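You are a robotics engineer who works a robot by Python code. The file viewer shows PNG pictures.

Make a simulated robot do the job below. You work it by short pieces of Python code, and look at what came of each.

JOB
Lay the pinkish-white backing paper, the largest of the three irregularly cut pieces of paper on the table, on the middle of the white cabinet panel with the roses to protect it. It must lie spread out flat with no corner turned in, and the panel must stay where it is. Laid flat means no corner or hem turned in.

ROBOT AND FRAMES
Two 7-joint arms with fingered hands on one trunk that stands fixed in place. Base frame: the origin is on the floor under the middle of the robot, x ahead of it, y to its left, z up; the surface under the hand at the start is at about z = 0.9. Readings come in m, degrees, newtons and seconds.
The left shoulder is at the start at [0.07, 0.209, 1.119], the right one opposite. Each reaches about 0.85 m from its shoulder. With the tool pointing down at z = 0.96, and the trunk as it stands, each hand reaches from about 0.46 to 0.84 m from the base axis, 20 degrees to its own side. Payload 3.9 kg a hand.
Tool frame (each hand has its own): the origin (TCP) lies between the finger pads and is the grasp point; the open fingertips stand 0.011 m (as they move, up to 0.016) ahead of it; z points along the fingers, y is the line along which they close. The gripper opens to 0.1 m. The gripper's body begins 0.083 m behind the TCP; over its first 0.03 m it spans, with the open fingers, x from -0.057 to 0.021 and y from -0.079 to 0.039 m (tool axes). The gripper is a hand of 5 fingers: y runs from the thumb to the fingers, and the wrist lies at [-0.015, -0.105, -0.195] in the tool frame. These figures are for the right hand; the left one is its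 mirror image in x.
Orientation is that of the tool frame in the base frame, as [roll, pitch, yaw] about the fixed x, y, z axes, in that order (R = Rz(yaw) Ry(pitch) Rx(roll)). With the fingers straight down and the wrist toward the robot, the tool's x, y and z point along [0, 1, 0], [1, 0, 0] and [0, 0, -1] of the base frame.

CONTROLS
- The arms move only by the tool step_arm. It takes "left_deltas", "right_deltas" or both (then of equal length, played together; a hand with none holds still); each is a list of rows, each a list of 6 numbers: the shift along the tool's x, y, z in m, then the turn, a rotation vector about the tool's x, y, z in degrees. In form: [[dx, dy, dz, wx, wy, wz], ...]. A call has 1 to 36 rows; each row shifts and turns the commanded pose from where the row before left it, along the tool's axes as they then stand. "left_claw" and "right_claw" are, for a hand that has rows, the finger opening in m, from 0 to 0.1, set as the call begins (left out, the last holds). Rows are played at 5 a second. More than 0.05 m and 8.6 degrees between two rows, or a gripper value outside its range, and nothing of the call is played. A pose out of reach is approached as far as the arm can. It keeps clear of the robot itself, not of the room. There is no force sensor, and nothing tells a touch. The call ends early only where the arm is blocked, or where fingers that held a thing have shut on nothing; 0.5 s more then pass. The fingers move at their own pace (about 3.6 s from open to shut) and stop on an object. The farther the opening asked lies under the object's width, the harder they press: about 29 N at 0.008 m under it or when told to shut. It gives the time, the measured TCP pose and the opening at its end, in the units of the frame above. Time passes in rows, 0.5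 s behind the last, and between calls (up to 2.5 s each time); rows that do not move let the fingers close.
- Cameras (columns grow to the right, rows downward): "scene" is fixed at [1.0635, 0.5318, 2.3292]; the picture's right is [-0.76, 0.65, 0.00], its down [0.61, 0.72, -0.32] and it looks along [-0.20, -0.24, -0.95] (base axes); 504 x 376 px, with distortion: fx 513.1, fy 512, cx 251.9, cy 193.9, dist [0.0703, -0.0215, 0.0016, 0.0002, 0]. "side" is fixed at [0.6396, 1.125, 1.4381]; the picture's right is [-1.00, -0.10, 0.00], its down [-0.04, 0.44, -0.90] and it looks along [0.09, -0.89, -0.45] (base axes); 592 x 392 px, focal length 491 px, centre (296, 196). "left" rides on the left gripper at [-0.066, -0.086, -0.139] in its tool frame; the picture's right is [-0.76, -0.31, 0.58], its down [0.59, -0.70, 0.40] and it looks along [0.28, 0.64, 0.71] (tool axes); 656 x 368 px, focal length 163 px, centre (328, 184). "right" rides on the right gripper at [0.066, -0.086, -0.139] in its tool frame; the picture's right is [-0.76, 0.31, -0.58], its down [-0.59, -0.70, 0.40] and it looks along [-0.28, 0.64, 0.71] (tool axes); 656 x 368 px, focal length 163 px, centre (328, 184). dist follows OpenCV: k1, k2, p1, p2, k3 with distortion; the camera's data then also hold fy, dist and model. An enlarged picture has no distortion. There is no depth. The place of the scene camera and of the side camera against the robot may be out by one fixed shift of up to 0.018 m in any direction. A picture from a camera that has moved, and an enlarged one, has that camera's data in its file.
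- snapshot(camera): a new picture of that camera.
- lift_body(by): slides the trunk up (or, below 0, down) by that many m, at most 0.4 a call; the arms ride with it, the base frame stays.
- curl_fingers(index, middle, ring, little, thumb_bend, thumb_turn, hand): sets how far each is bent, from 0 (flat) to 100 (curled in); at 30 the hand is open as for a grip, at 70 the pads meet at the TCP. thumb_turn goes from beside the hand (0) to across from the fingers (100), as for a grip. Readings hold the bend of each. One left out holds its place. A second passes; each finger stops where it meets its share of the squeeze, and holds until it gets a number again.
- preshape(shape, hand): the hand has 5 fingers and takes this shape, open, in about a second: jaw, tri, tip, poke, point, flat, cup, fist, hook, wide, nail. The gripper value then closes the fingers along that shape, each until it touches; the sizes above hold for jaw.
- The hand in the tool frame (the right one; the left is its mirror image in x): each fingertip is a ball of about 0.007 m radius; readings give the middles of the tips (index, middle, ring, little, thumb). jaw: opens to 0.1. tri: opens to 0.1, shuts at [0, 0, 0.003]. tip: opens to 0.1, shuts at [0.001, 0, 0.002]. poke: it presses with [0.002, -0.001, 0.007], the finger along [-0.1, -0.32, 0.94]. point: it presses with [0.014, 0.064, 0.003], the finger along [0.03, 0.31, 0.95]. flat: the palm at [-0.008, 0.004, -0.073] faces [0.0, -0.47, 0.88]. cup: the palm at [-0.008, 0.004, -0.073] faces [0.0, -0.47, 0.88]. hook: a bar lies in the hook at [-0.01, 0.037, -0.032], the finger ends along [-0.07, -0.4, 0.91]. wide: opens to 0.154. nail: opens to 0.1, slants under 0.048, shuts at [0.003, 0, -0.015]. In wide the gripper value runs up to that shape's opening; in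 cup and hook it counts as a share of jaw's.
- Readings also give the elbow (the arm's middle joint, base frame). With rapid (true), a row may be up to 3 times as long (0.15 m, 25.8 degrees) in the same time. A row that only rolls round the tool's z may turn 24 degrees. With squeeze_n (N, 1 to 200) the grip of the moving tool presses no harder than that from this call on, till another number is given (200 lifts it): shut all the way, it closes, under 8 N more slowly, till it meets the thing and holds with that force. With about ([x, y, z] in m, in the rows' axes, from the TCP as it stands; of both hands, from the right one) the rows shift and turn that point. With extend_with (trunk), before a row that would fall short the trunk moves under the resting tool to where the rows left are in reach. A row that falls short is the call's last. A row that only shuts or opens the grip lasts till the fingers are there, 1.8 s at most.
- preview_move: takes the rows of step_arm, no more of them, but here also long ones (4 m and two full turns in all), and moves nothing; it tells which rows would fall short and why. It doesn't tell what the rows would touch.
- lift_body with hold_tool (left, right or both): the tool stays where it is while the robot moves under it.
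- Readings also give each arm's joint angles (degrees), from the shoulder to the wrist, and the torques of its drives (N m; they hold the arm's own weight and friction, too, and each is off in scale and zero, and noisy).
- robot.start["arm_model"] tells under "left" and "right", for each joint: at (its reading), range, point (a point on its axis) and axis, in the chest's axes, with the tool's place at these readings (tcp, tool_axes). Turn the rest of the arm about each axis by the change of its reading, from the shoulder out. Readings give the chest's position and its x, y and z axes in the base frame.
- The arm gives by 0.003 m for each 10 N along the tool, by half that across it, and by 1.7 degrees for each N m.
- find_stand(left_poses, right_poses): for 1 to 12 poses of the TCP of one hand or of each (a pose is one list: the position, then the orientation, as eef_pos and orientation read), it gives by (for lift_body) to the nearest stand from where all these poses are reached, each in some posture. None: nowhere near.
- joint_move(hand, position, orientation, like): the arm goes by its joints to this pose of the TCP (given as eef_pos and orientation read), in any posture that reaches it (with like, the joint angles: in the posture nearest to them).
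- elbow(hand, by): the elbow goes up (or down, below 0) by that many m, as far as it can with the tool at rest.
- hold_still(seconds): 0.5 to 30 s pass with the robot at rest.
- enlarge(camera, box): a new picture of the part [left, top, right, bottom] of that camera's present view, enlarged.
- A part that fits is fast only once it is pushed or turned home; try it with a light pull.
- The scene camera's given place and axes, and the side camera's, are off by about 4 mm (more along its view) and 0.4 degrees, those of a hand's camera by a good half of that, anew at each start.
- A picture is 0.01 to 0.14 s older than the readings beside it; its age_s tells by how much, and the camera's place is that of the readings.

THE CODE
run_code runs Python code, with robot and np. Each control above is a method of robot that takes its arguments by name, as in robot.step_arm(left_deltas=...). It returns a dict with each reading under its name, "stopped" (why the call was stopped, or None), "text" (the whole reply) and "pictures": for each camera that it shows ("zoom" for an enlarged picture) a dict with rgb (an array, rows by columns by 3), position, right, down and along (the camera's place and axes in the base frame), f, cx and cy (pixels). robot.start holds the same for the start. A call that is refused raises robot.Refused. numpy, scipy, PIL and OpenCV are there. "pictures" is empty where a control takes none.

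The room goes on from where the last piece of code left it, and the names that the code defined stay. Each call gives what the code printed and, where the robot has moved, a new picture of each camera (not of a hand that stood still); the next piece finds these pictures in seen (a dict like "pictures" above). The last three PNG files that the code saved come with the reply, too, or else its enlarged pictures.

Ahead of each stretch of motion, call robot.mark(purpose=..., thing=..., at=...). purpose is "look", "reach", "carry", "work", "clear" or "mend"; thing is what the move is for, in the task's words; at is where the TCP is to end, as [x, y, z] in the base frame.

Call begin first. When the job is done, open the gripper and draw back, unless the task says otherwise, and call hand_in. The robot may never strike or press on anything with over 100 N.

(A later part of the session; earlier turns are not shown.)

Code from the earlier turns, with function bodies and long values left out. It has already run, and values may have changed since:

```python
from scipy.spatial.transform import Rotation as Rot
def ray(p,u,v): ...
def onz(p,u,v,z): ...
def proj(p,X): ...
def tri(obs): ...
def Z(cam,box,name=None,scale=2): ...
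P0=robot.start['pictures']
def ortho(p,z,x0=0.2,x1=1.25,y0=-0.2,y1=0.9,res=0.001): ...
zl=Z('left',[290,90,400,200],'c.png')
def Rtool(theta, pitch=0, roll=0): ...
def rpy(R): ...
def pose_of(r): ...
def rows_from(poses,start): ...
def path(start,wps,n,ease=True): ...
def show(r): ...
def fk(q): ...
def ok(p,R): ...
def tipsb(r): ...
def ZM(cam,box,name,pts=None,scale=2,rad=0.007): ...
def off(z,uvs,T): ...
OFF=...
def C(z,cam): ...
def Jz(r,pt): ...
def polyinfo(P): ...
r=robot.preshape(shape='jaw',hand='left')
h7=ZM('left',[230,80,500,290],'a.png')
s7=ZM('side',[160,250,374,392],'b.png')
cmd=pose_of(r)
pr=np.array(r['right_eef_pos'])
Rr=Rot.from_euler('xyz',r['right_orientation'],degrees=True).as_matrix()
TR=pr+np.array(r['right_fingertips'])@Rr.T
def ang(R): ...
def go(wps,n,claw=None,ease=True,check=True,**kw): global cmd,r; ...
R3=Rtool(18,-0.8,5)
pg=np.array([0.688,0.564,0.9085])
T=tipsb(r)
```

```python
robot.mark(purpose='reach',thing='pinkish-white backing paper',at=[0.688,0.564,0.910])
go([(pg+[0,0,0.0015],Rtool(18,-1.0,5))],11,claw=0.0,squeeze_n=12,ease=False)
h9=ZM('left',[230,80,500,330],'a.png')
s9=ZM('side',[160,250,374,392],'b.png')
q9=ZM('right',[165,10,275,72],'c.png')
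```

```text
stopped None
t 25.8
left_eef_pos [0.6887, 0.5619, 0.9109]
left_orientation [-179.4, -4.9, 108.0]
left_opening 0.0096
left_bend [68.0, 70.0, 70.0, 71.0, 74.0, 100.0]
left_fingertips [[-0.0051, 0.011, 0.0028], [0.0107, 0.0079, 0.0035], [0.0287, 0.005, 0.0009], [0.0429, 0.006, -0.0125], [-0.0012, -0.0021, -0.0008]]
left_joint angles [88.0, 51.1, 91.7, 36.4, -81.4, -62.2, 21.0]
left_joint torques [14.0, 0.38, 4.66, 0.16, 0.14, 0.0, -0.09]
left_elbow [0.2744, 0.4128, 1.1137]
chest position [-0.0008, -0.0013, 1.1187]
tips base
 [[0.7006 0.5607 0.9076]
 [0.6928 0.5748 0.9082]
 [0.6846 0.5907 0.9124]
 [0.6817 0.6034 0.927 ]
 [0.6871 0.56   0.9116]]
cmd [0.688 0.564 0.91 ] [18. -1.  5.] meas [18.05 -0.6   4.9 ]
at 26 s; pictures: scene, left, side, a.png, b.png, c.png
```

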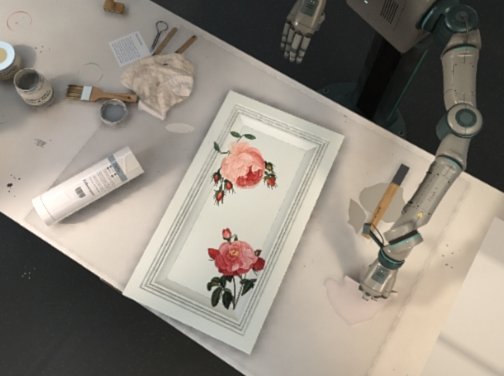

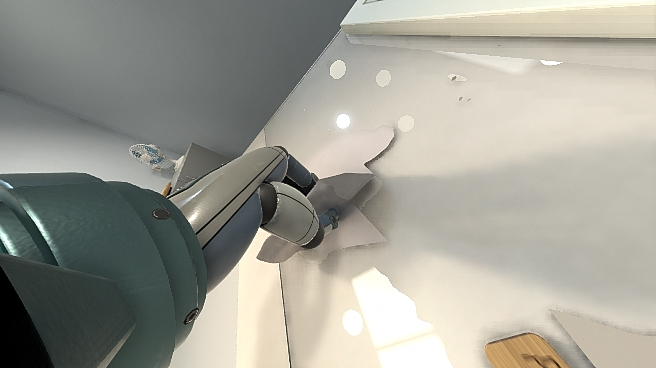

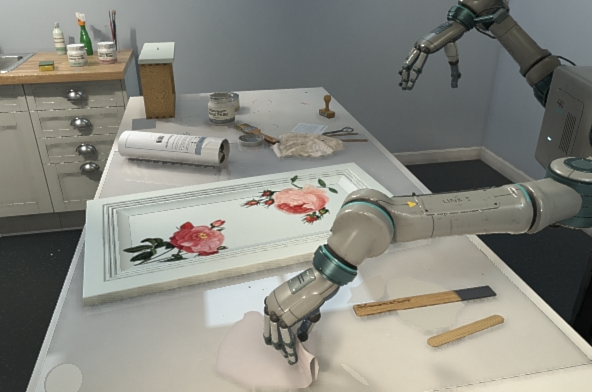

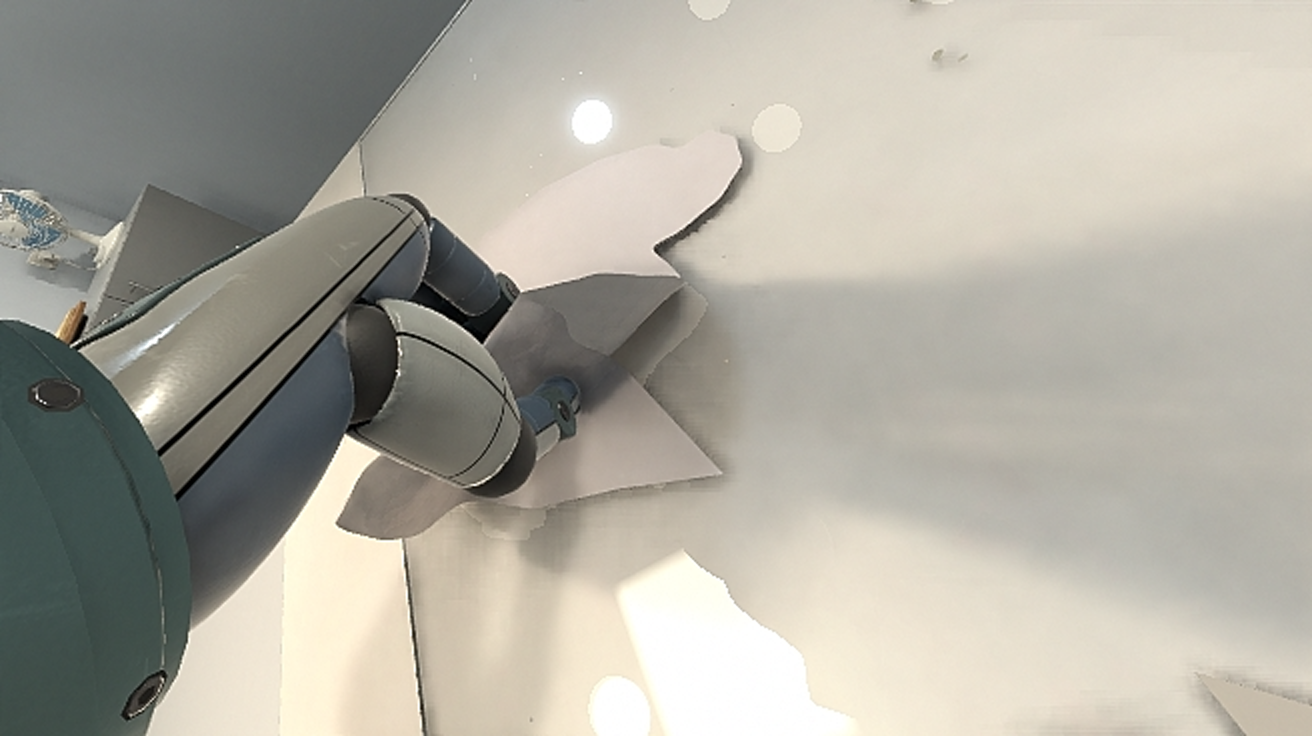

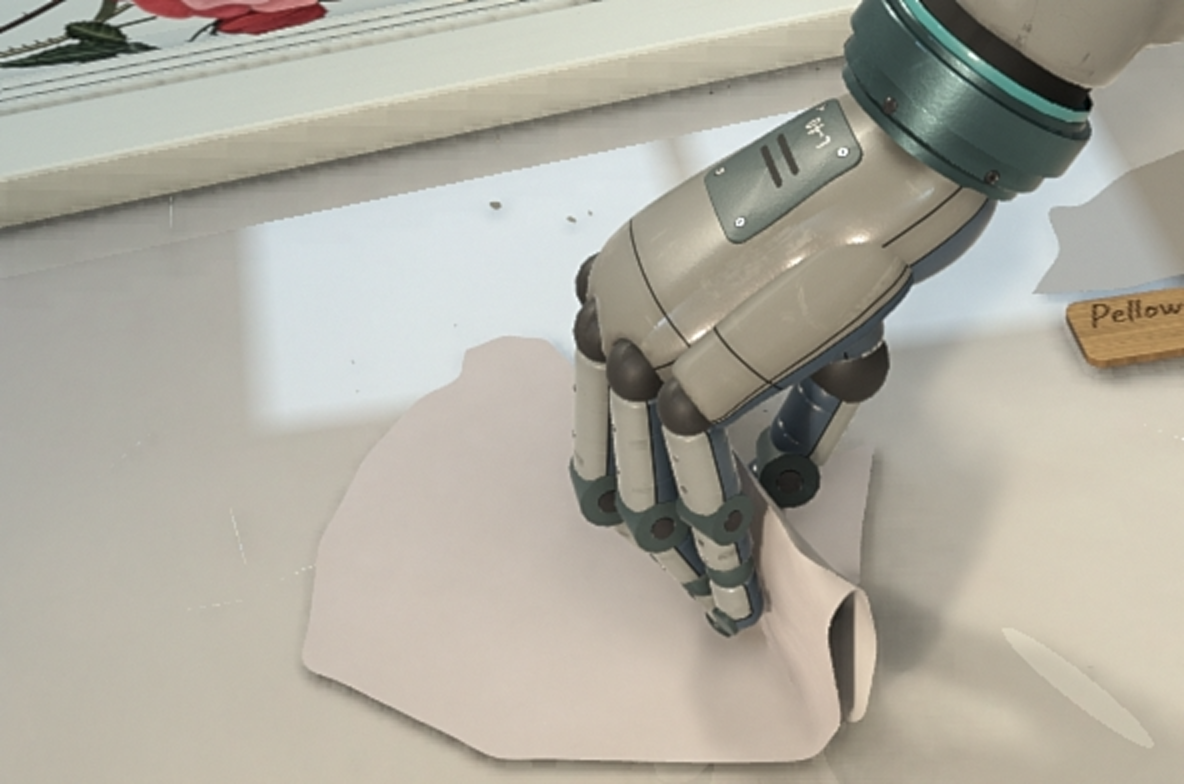

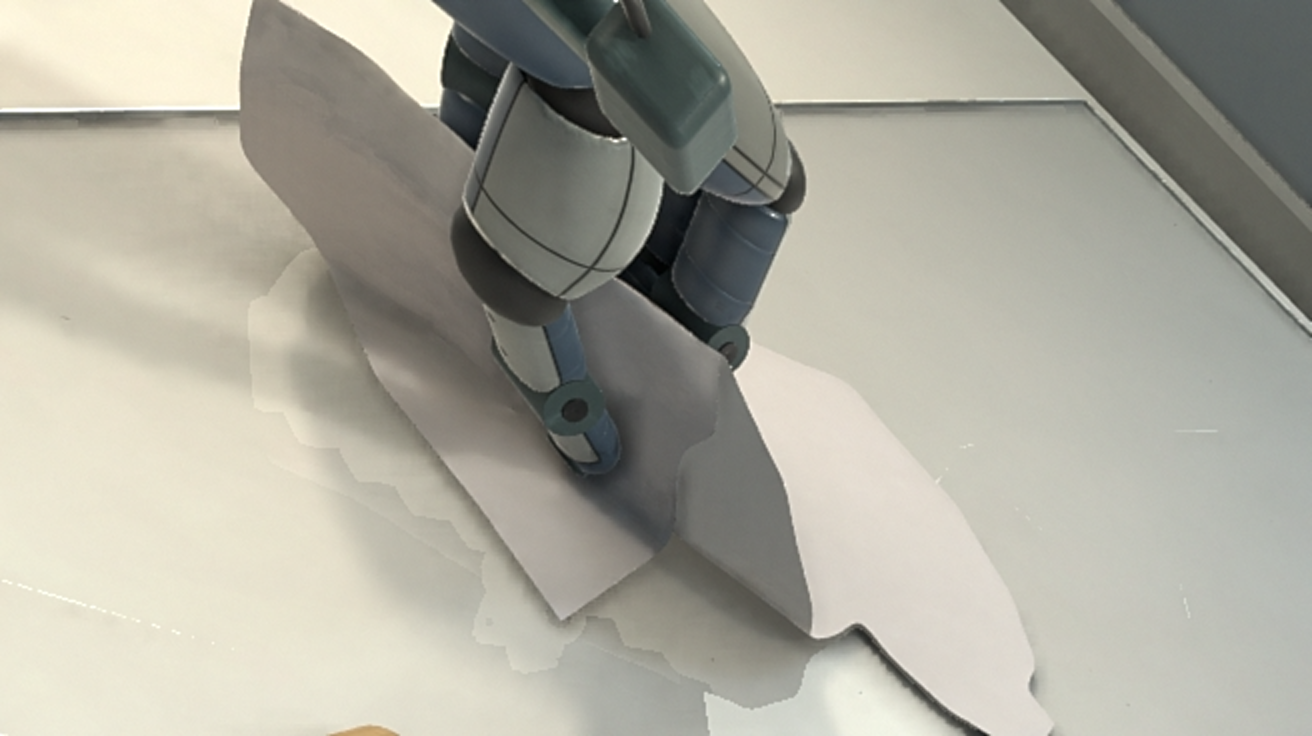

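```python
robot.mark(purpose='carry',thing='pinkish-white backing paper',at=[0.765,0.17,0.935])
go([(cmd[0]+[0,0,0.015],Rtool(18,1,4)),(np.array([0.70,0.555,1.0]),Rtool(18,22,0))],9)
h9=ZM('left',[200,60,520,330],'a.png')
s9=ZM('side',[120,190,425,392],'b.png')
q9=ZM('right',[150,0,310,90],'c.png')
```

```text
stopped None
t 28.0
left_eef_pos [0.701, 0.5526, 0.9976]
left_orientation [158.1, -0.2, 108.1]
left_opening 0.0089
left_bend [68.0, 70.0, 71.0, 71.0, 74.0, 100.0]
left_fingertips [[-0.0051, 0.011, 0.0028], [0.0107, 0.0076, 0.0034], [0.0287, 0.005, 0.0009], [0.0429, 0.006, -0.0125], [-0.0012, -0.0021, -0.0008]]
left_joint angles [91.9, 69.3, 91.2, 66.4, -101.3, -43.0, 36.7]
left_joint torques [13.89, 0.19, 8.99, 0.23, -0.27, 0.68, -0.02]
left_elbow [0.1971, 0.4701, 1.1223]
chest position [0.0002, -0.0002, 1.1172]
tips base
 [[0.7133 0.5512 0.9991]
 [0.7056 0.5654 0.9973]
 [0.6968 0.5814 0.9987]
 [0.6885 0.5936 1.0116]
 [0.6992 0.5508 0.9976]]
cmd [0.7   0.555 1.   ] [18. 22.  0.] meas [18.02 21.9   0.22]
at 28 s; pictures: scene, left, side, a.png, b.png, c.png
```

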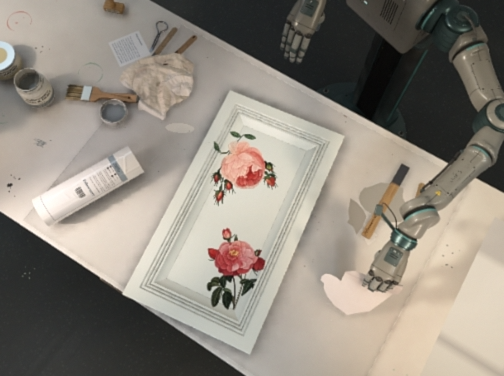

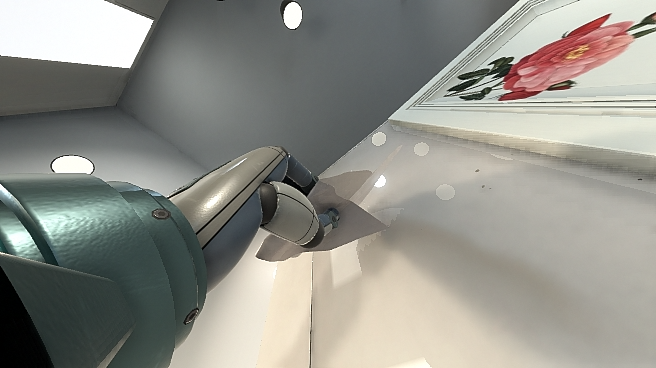

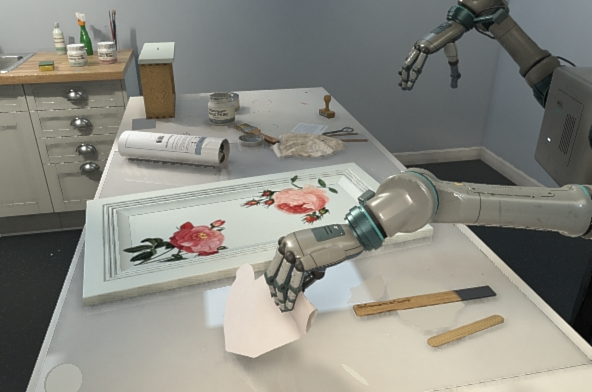

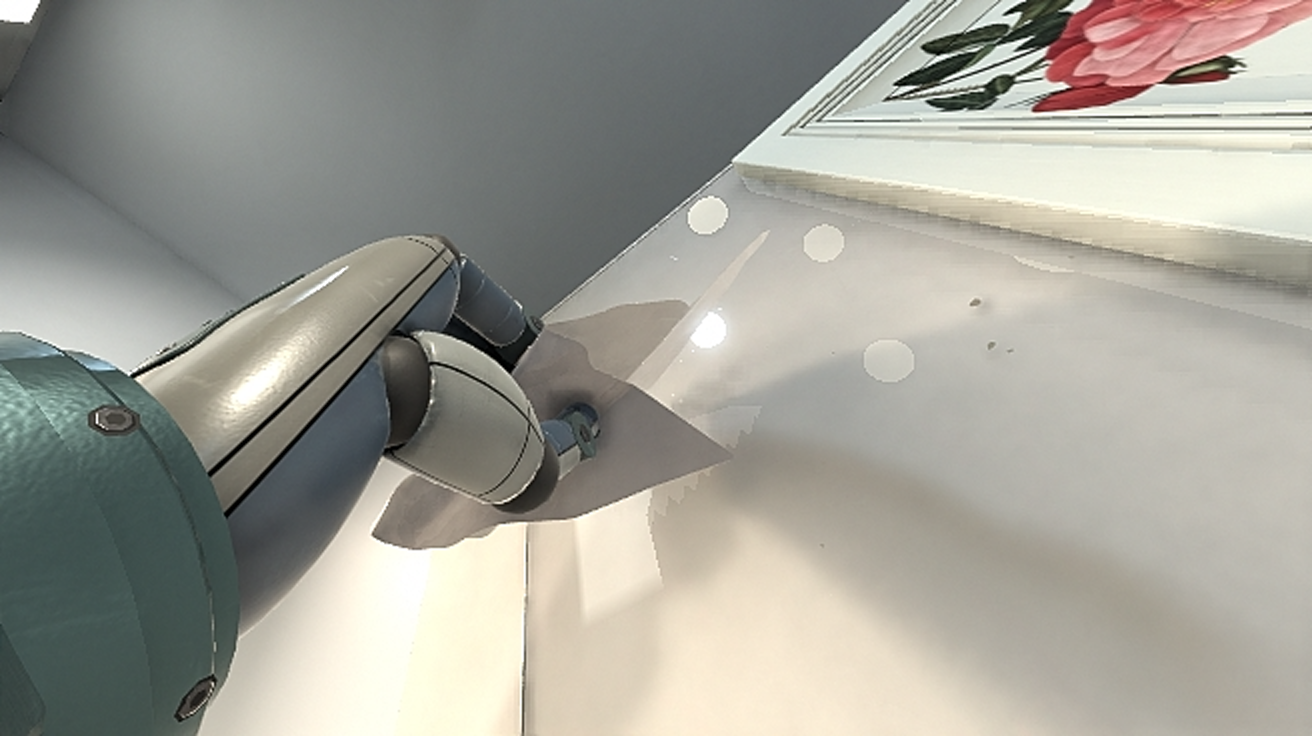

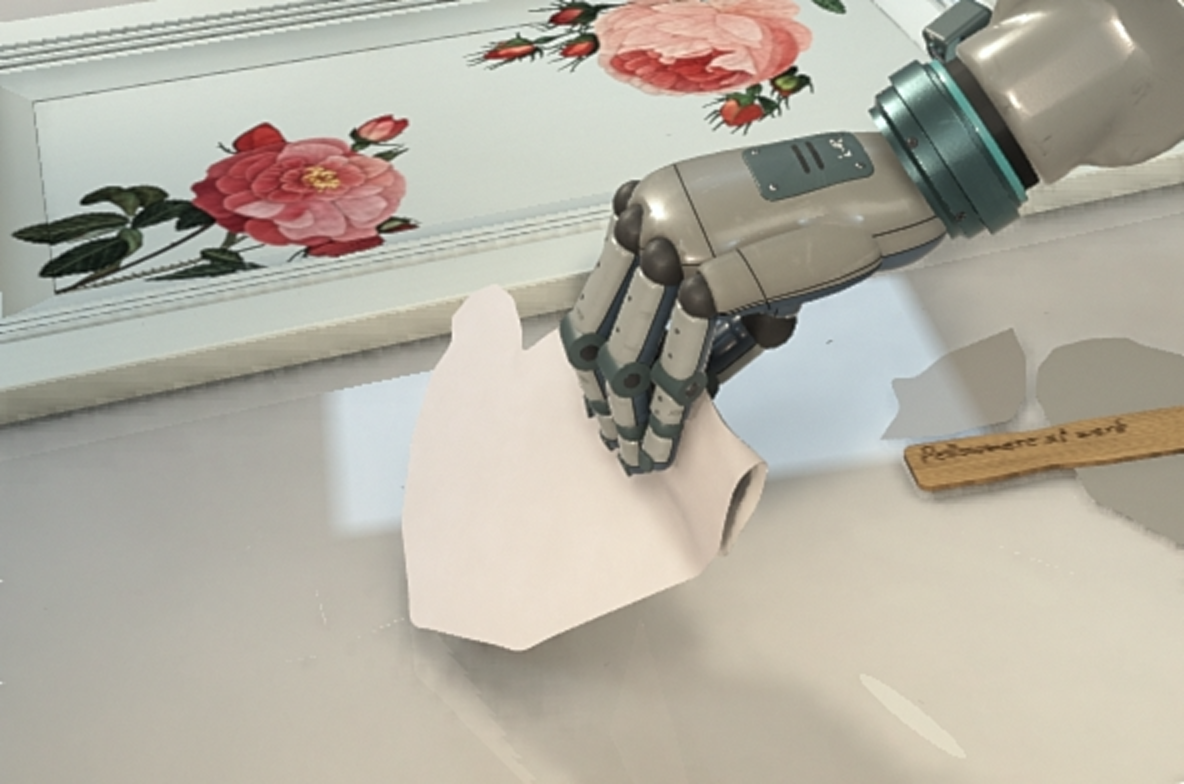

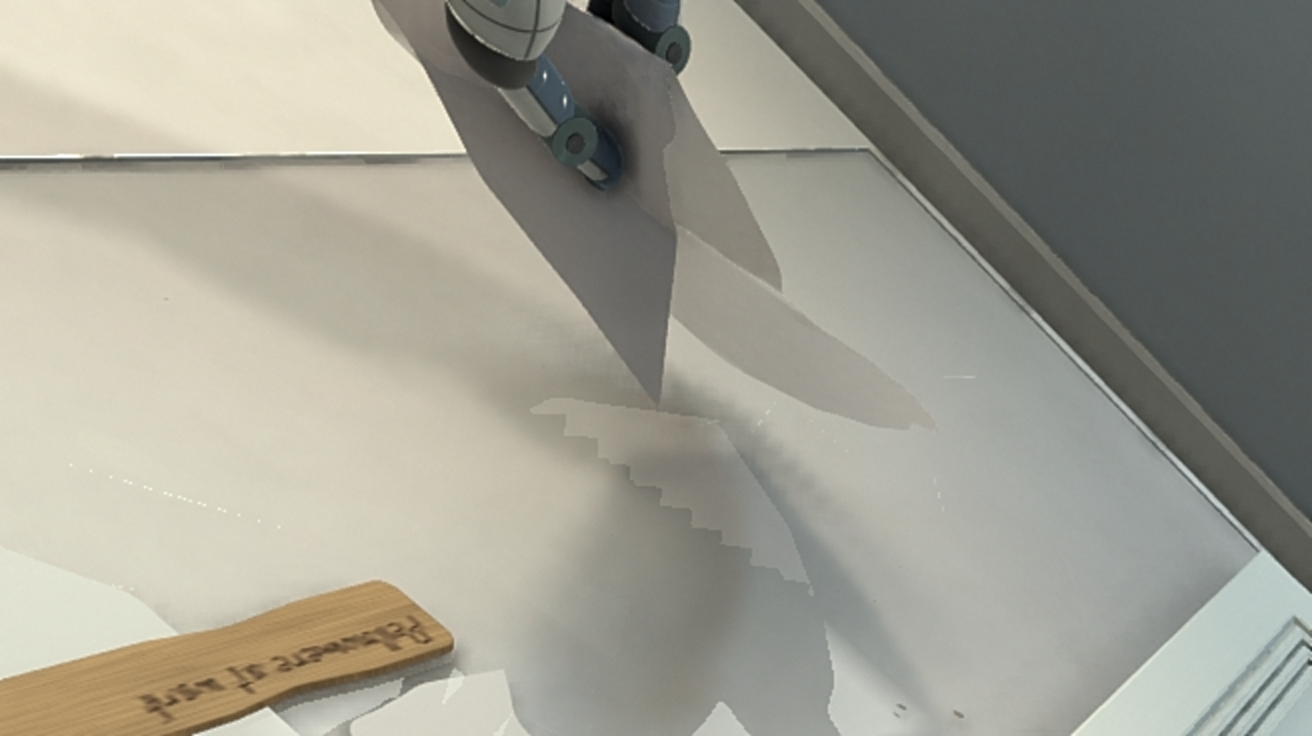

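```python
cA=ZM('scene',[300,235,420,325],'a.png')
cB=ZM('scene',[60,85,425,357],'b.png')
sB=ZM('side',[70,110,445,358],'c.png')
```

```text
at 28 s; pictures: a.png, b.png, c.png
```

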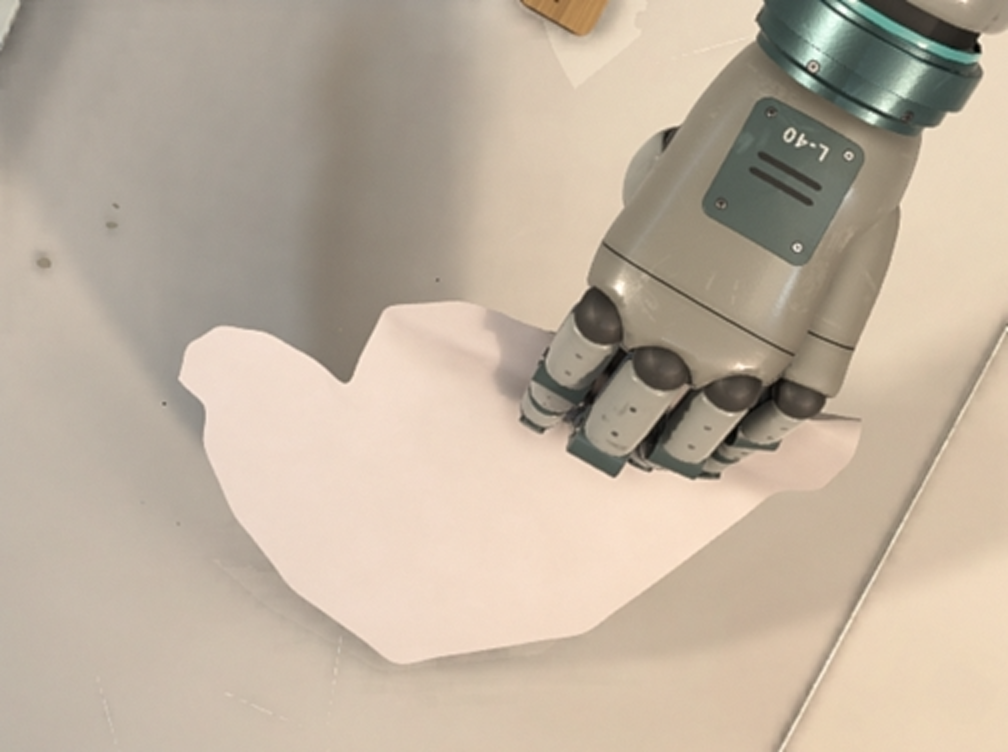

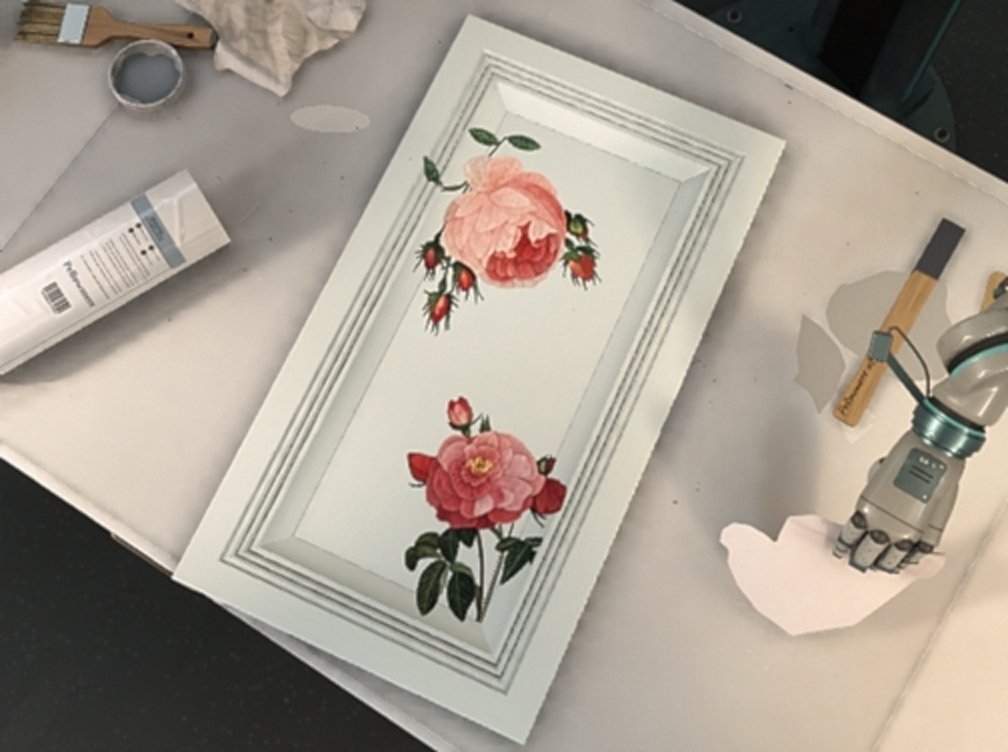

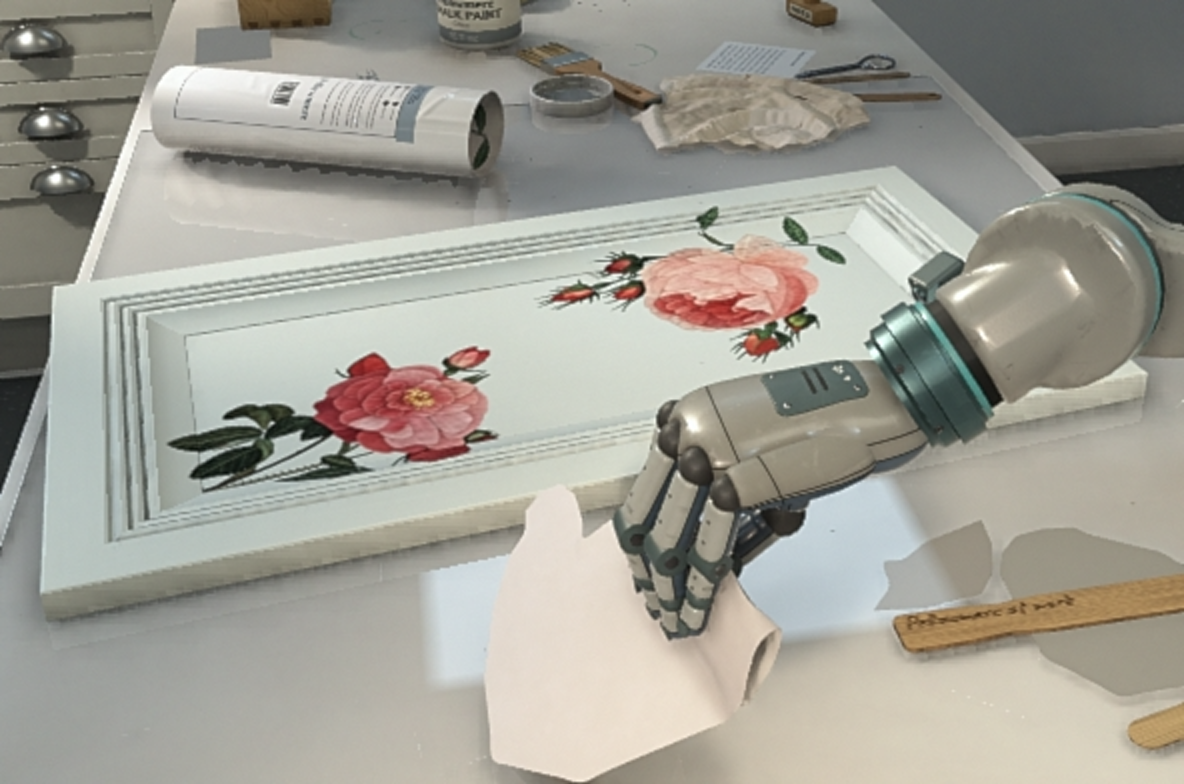

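```python
def t2(z1,u1,z2,u2): return tri([(z1,u1[0]/2,u1[1]/2),(z2,u2[0]/2,u2[1]/2)])
cb,sb=C(cB,'scene'),C(sB,'side')
PC=[]
for u1,u2 in [((525,745),(41,597)),((784,141),(1146,372)),((469,14),(894,166)),((172,577),(53,287))]:
    X=t2(cb,u1,sb,u2);PC.append(X[0]);print('corner',X)
PC=np.array(PC);print('centre',PC.mean(0))
for n,u1,u2 in [('in1',(481,622),(203,490)),('in2',(291,537),(186,336)),('in3',(504,109),(845,232)),('bud',(459,411),(469,357)),('rosec',(480,465),(420,398)),('bud2',(440,309),(572,296))]:
    print(n,t2(cb,u1,sb,u2))
ca,sa=C(cA,'scene'),C(s9,'side')
for n,u1,u2 in [('farc',(402,664),(413,625)),('c2',(580,633),(520,651)),('lobe',(217,326),(497,285)),('notch',(346,383),(523,350)),('c3',(770,495),(700,574))]:
    print(n,t2(ca,u1,sa,u2))
print('tip',t2(h9,(735,457),q9,(658,407)))
print('rosec hand',tri([(zl,885/2,95/2),(cb,240,232.5),(sb,210,199)]))
for uv in [(197,606),(340,732)]: print(onz(C(s7,'side'),uv[0]/2,uv[1]/2,0.9))
for uv in [(303,662),(497,757),(463,352)]: print(onz(C(s7,'side'),uv[0]/2,uv[1]/2,0.9))
```

```text
corner (array([1.0479, 0.4933, 0.9173]), [0.0009, 0.0009])
corner (array([0.4282, 0.1965, 0.9186]), [0.0014, 0.0014])
corner (array([ 0.5924, -0.1425,  0.9212]), [0.0002, 0.0002])
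corner (array([1.2106, 0.1507, 0.921 ]), [0.0014, 0.0014])
centre [0.8198 0.1745 0.9195]
in1 (array([1.0065, 0.3777, 0.9096]), [0.0008, 0.0008])
in2 (array([1.0968, 0.1904, 0.9071]), [0.0006, 0.0006])
in3 (array([ 0.6326, -0.0335,  0.9062]), [0.0004, 0.0004])
bud (array([0.8879, 0.1992, 0.9068]), [0.0003, 0.0003])
rosec (array([0.9073, 0.2564, 0.9067]), [0.0003, 0.0003])
bud2 (array([0.8332, 0.1011, 0.9068]), [0.0001, 0.0001])
farc (array([0.7824, 0.5837, 0.9126]), [0.0002, 0.0002])
c2 (array([0.7359, 0.6122, 0.9318]), [0.0003, 0.0003])
lobe (array([0.7694, 0.4676, 0.9895]), [0.0009, 0.0009])
notch (array([0.751 , 0.5068, 0.9866]), [0.0001, 0.0001])
c3 (array([0.6712, 0.6169, 0.9777]), [0.0011, 0.0011])
tip (array([0.7023, 0.5141, 0.9488]), [0.002, 0.002])
rosec hand (array([0.9067, 0.2574, 0.9061]), [0.0022, 0.0013, 0.0012])
[0.8279 0.5929 0.9   ]
[0.7798 0.6314 0.9   ]
[0.7948 0.6095 0.9   ]
[0.7386 0.6354 0.9   ]
[0.7768 0.4843 0.9   ]
at 28 s; pictures: none, as the robot has not moved
```

```python
pf=np.array([0.771,0.156,0.918]);e=np.array([np.cos(np.radians(28)),np.sin(np.radians(28)),0])
def at(s,z): q=pf+s*e;q[2]=z;return q
robot.mark(purpose='carry',thing='pinkish-white backing paper',at=list(pf))
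go([(np.array([0.715,0.50,1.045]),Rtool(20,25,0)),(np.array([0.775,0.23,1.04]),Rtool(27,26,2)),(at(0.012,0.995),Rtool(28,22,4)),(at(-0.02,0.957),Rtool(28,0,5))],27)
h9=ZM('left',[200,60,520,330],'a.png')
s9=ZM('side',[160,140,340,260],'b.png')
u,v=proj(P0['right'],cmd[0])
c9=ZM('scene',[170,150,330,270],'c.png')
```

```text
stopped None
t 34.2
left_eef_pos [0.7533, 0.1452, 0.9532]
left_orientation [-179.8, -5.1, 117.8]
left_opening 0.0088
left_bend [68.0, 70.0, 71.0, 71.0, 74.0, 100.0]
left_fingertips [[-0.0051, 0.011, 0.0028], [0.0107, 0.0076, 0.0034], [0.0287, 0.005, 0.0009], [0.0429, 0.006, -0.0125], [-0.0026, -0.0023, -0.0012]]
left_joint angles [90.1, 11.8, 97.1, 42.4, -100.4, -94.8, 86.9]
left_joint torques [20.37, -0.22, 5.96, 0.91, -0.55, -0.17, -0.05]
left_elbow [0.3568, 0.2396, 1.1249]
chest position [-0.0008, -0.0006, 1.1189]
tips base
 [[0.7653 0.1461 0.9499]
 [0.7549 0.1584 0.9507]
 [0.7443 0.1729 0.9548]
 [0.7392 0.1848 0.9694]
 [0.7525 0.1417 0.9542]]
cmd [0.7533 0.1466 0.957 ] [28. -0.  5.] meas [27.82 -0.2   5.1 ]
at 34 s; pictures: scene, left, side, a.png, b.png, c.png
```

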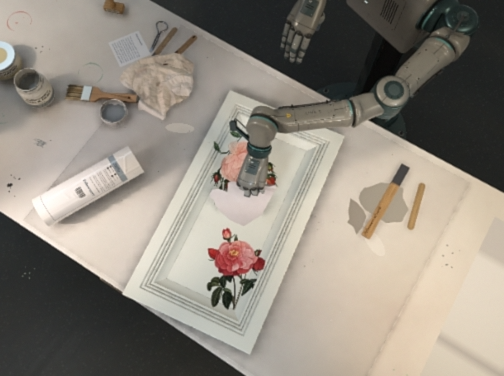

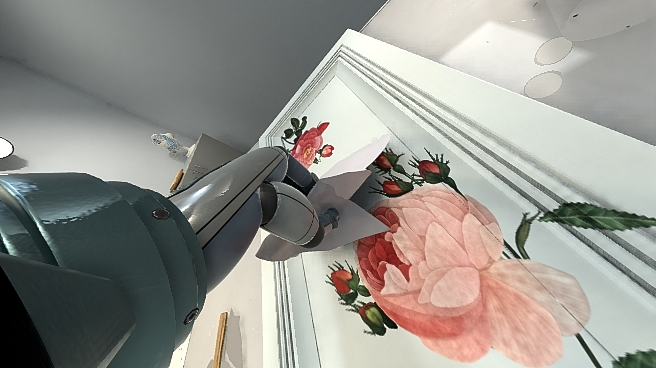

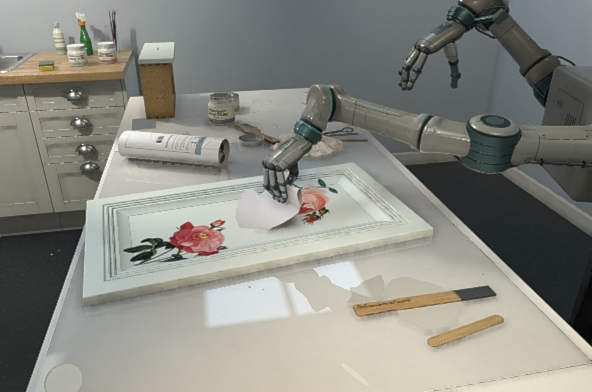

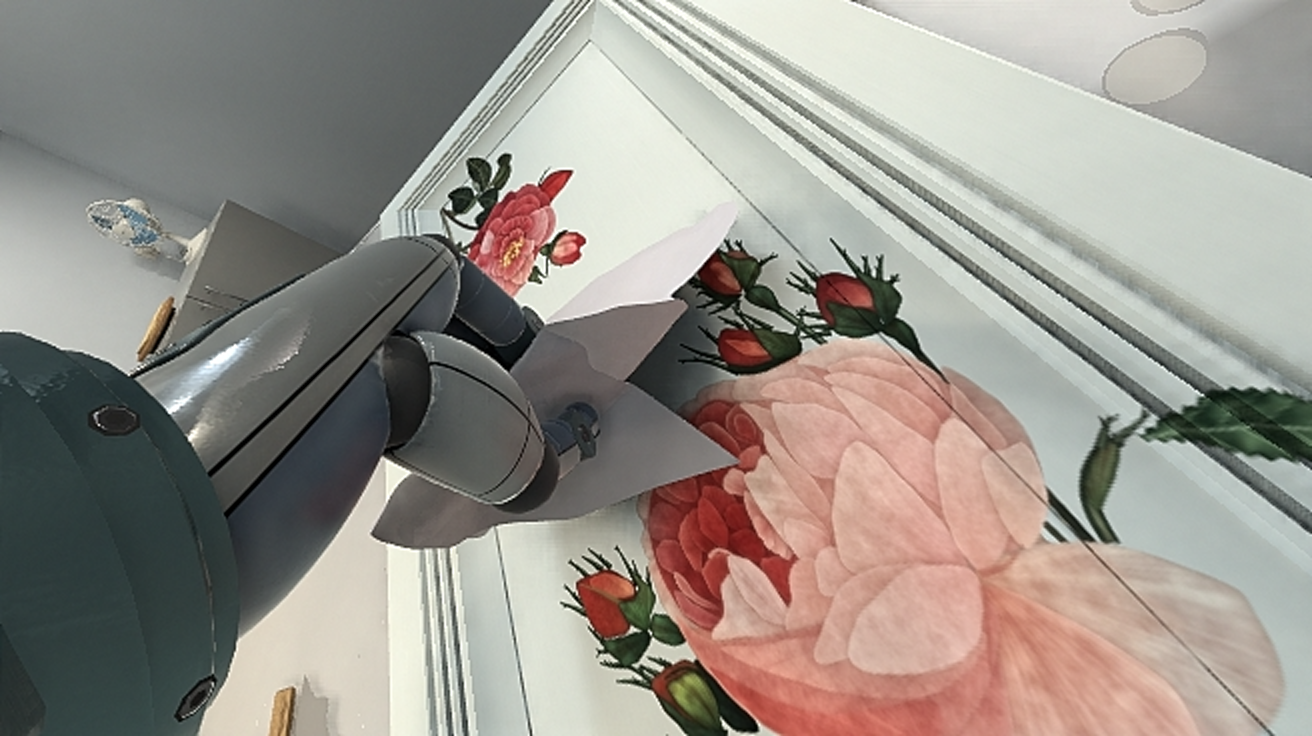

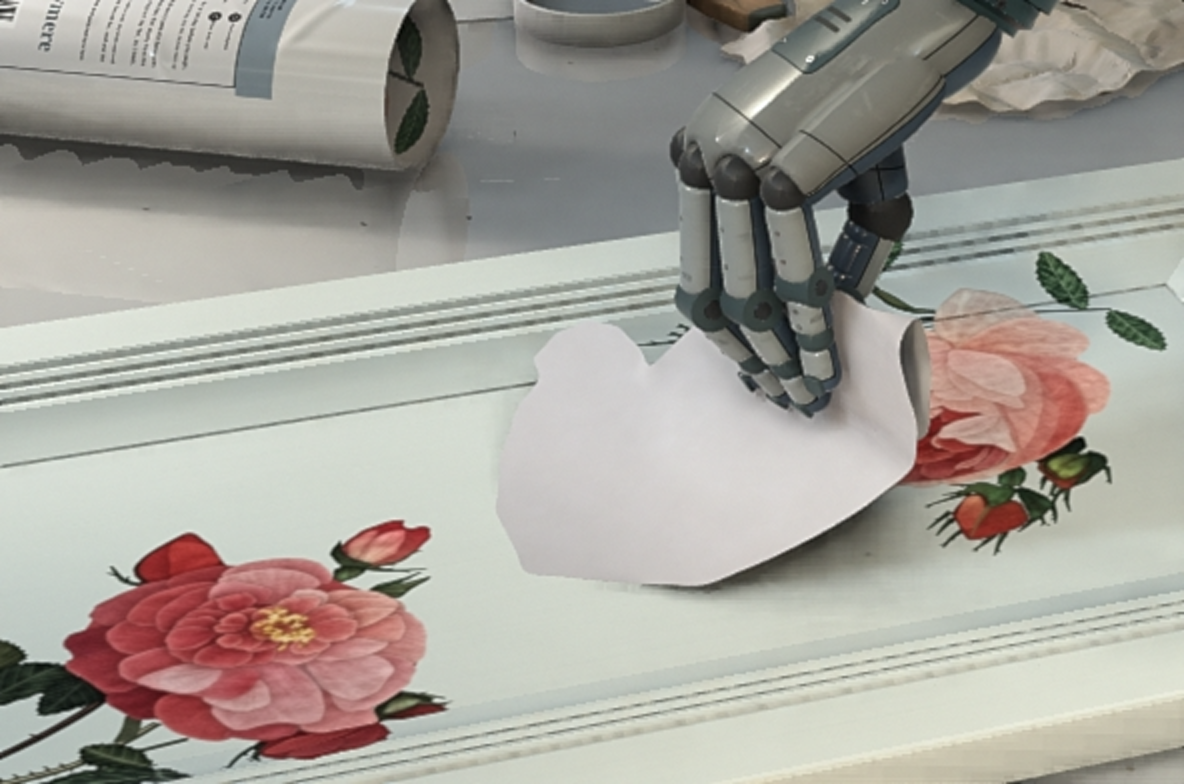

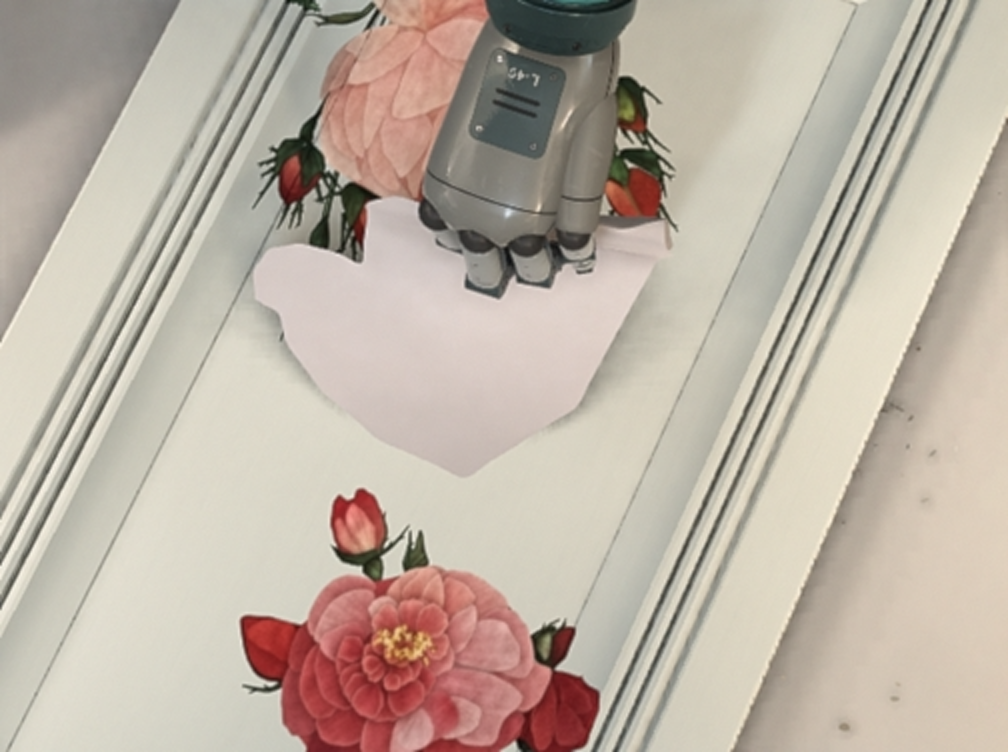

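```python
ca,sa=C(c9,'scene'),C(s9,'side')
fc=t2(ca,(465,477),sa,(528,572));print('farc',fc)
print('c2',t2(ca,(575,410),sa,(706,585)))
print('rosec',t2(ca,(404,645),sa,(285,628)),t2(ca,(404,645),h9,(513,252)))
print('bud',t2(ca,(297,180),h9,(846,292)))
if fc[0][2]<0.912:
    go([(at(-0.008,0.945),Rtool(28,-1,5)),(at(0.0,0.926),Rtool(28,-1,5))],6)
h9=ZM('left',[200,60,520,330],'a.png')
s9=ZM('side',[160,140,340,260],'b.png')
u,v=proj(P0['right'],cmd[0])
q9=ZM('right',[int(u-55),int(v-31),int(u+55),int(v+31)],'c.png')
```

```text
farc (array([0.8368, 0.2149, 0.9069]), [0.0, 0.0])
c2 (array([0.7771, 0.2234, 0.9098]), [0.0013, 0.0013])
rosec (array([0.9076, 0.2568, 0.9063]), [0.0, 0.0]) (array([0.9075, 0.2569, 0.9061]), [0.0001, 0.0001])
bud (array([0.805 , 0.054 , 0.9095]), [0.0001, 0.0001])
stopped None
t 35.8
left_eef_pos [0.7725, 0.154, 0.9229]
left_orientation [-179.3, -4.9, 117.8]
left_opening 0.0088
left_bend [68.0, 70.0, 71.0, 71.0, 74.0, 100.0]
left_fingertips [[-0.0051, 0.011, 0.0028], [0.0107, 0.0076, 0.0034], [0.0287, 0.005, 0.0009], [0.0429, 0.006, -0.0125], [-0.0026, -0.0023, -0.0012]]
left_joint angles [88.6, 5.6, 95.1, 28.3, -101.9, -85.5, 78.4]
left_joint torques [20.5, 0.04, 3.93, 0.57, -0.66, 0.04, -0.06]
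left_elbow [0.3623, 0.2081, 1.112]
chest position [-0.0009, -0.0006, 1.1189]
tips base
 [[0.7845 0.1548 0.9195]
 [0.7741 0.1672 0.9203]
 [0.7635 0.1817 0.9244]
 [0.7585 0.1937 0.9389]
 [0.7717 0.1505 0.9239]]
cmd [0.771 0.156 0.926] [28. -1.  5.] meas [27.86 -0.7   4.9 ]
at 36 s; pictures: scene, left, side, a.png, b.png, c.png
```

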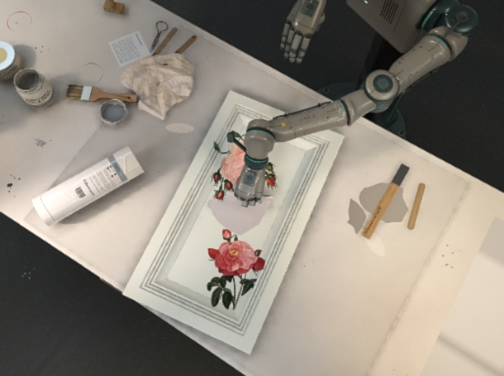

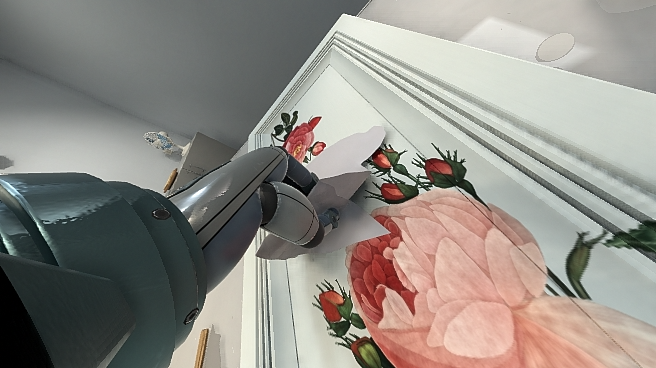

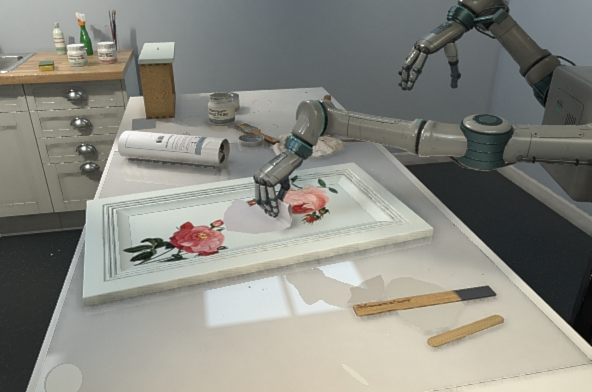

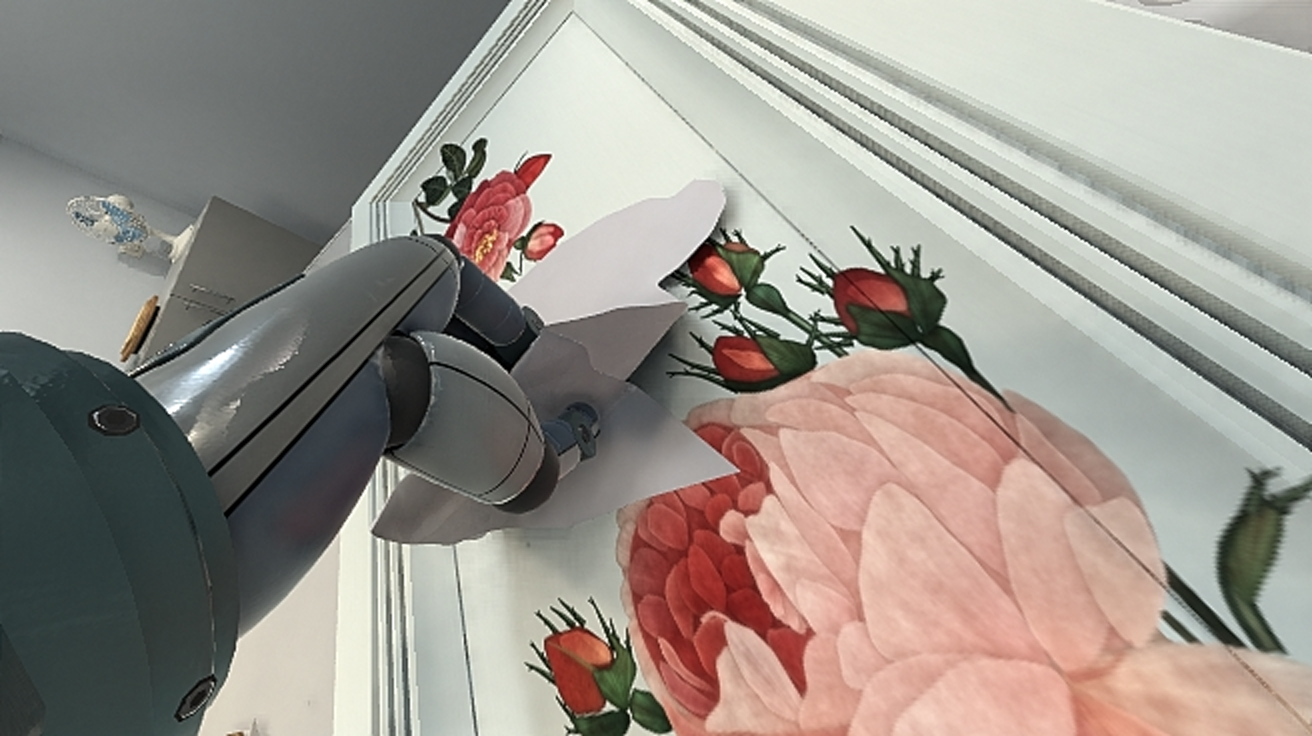

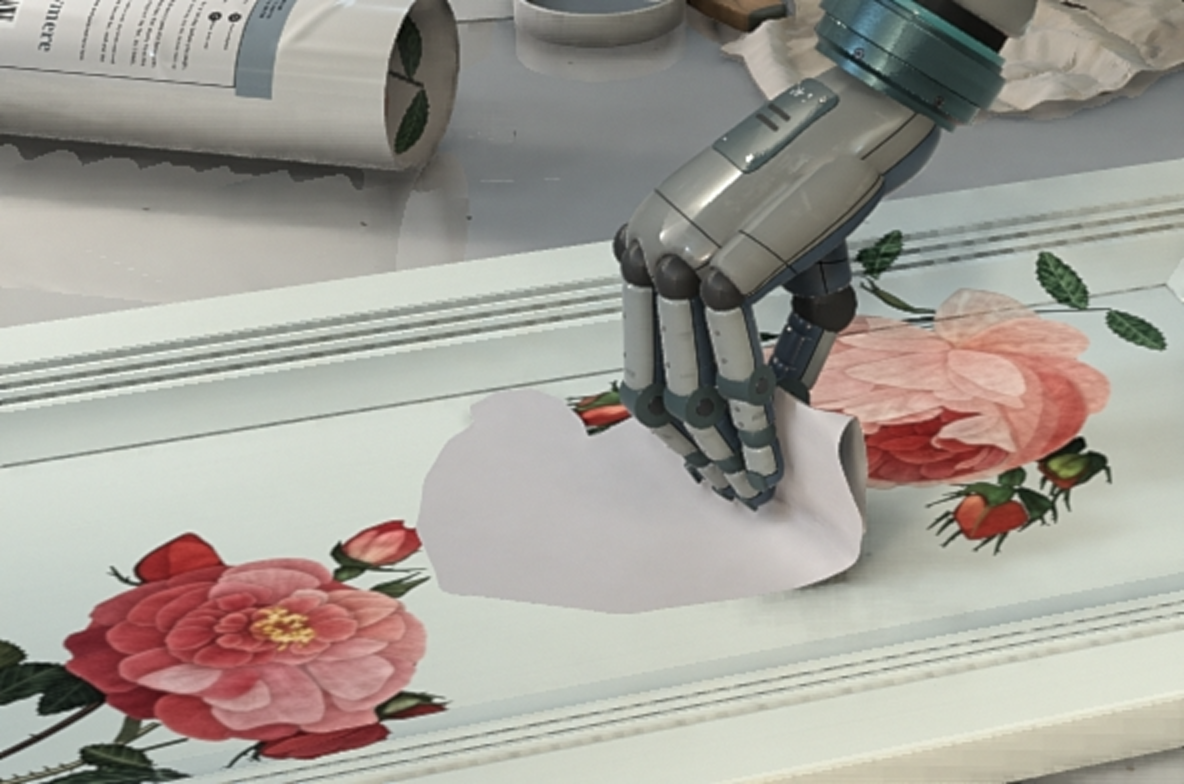

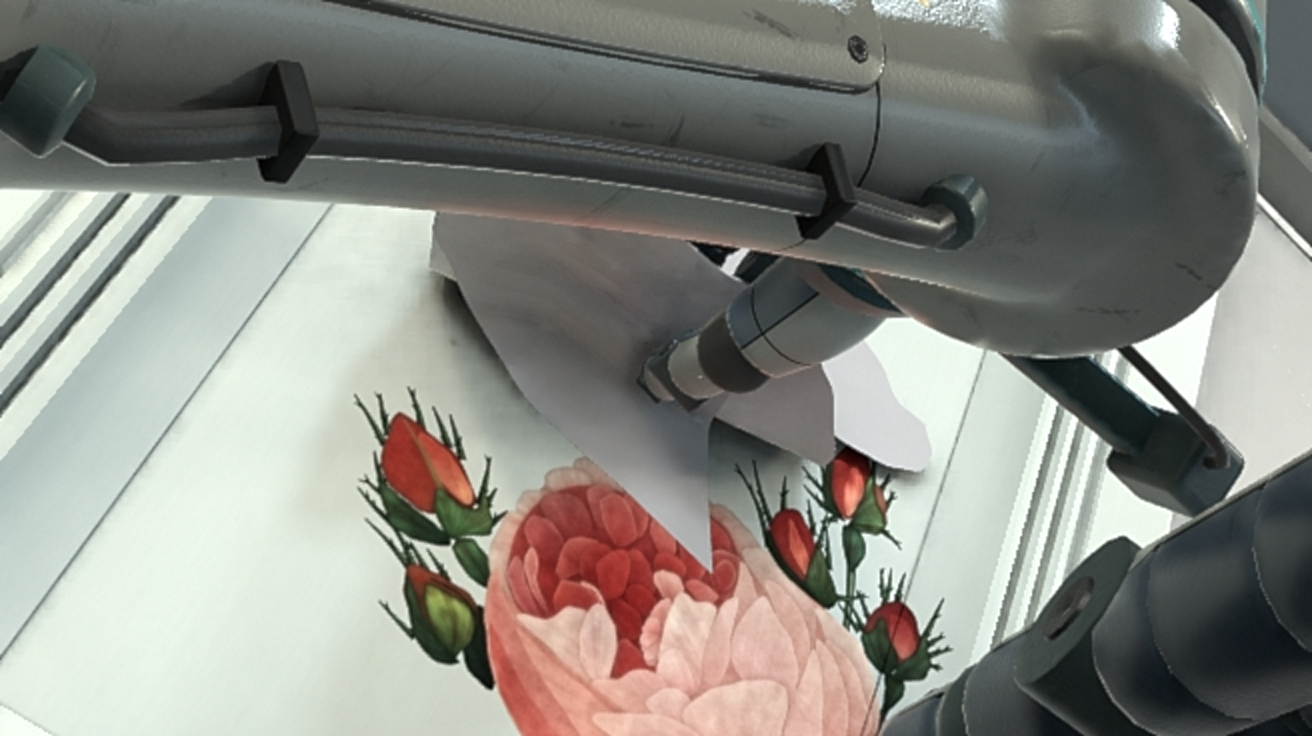

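```python
go([(at(0.0,0.9185),Rtool(28,-1,5))],2)
robot.mark(purpose='work',thing='pinkish-white backing paper',at=list(at(0,0.9185)))
go([(at(0.0,0.9185),Rtool(28,-1,5))],11,claw=0.065,ease=False)
h9=ZM('left',[200,60,520,330],'a.png')
s9=ZM('side',[160,140,340,260],'b.png')
q9=ZM('right',[int(u-55),int(v-31),int(u+55),int(v+31)],'c.png')
```

```text
stopped None
t 36.4
left_eef_pos [0.7723, 0.1546, 0.9181]
left_orientation [-179.5, -4.9, 117.7]
left_opening 0.0088
left_bend [68.0, 70.0, 71.0, 71.0, 74.0, 100.0]
left_fingertips [[-0.0051, 0.011, 0.0028], [0.0107, 0.0076, 0.0034], [0.0287, 0.005, 0.0009], [0.0429, 0.006, -0.0125], [-0.0026, -0.0023, -0.0012]]
left_joint angles [88.2, 5.7, 94.6, 28.4, -102.1, -84.8, 78.5]
left_joint torques [18.4, 0.58, 3.51, 0.94, -0.35, -0.06, -0.04]
left_elbow [0.3601, 0.2077, 1.1116]
chest position [-0.0013, -0.0008, 1.1189]
tips base
 [[0.7843 0.1554 0.9148]
 [0.7739 0.1678 0.9156]
 [0.7634 0.1823 0.9196]
 [0.7583 0.1943 0.9342]
 [0.7715 0.1511 0.9191]]
cmd [0.771  0.156  0.9185] [28. -1.  5.] meas [27.74 -0.5   4.9 ]
stopped None
t 39.4
left_eef_pos [0.7719, 0.1554, 0.9173]
left_orientation [-179.3, -5.0, 117.9]
left_opening 0.0558
left_bend [49.0, 49.0, 53.0, 55.0, 46.0, 100.0]
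left_fingertips [[-0.0063, 0.0333, 0.0036], [0.0108, 0.0333, 0.0046], [0.0281, 0.028, 0.0], [0.0426, 0.0307, -0.0123], [0.0001, -0.0359, 0.0017]]
left_joint angles [88.3, 4.7, 94.6, 26.7, -101.9, -84.7, 77.8]
left_joint torques [18.37, -0.15, 3.59, 0.78, -0.16, -0.07, -0.09]
left_elbow [0.3576, 0.2035, 1.1112]
chest position [-0.0002, 0.0002, 1.1202]
tips base
 [[0.8041 0.1657 0.9128]
 [0.796  0.1808 0.9133]
 [0.7835 0.1933 0.9194]
 [0.7798 0.2064 0.9329]
 [0.7401 0.1388 0.9161]]
cmd [0.771  0.156  0.9185] [28. -1.  5.] meas [27.96 -0.7   5.  ]
at 39 s; pictures: scene, left, side, a.png, b.png, c.png
```

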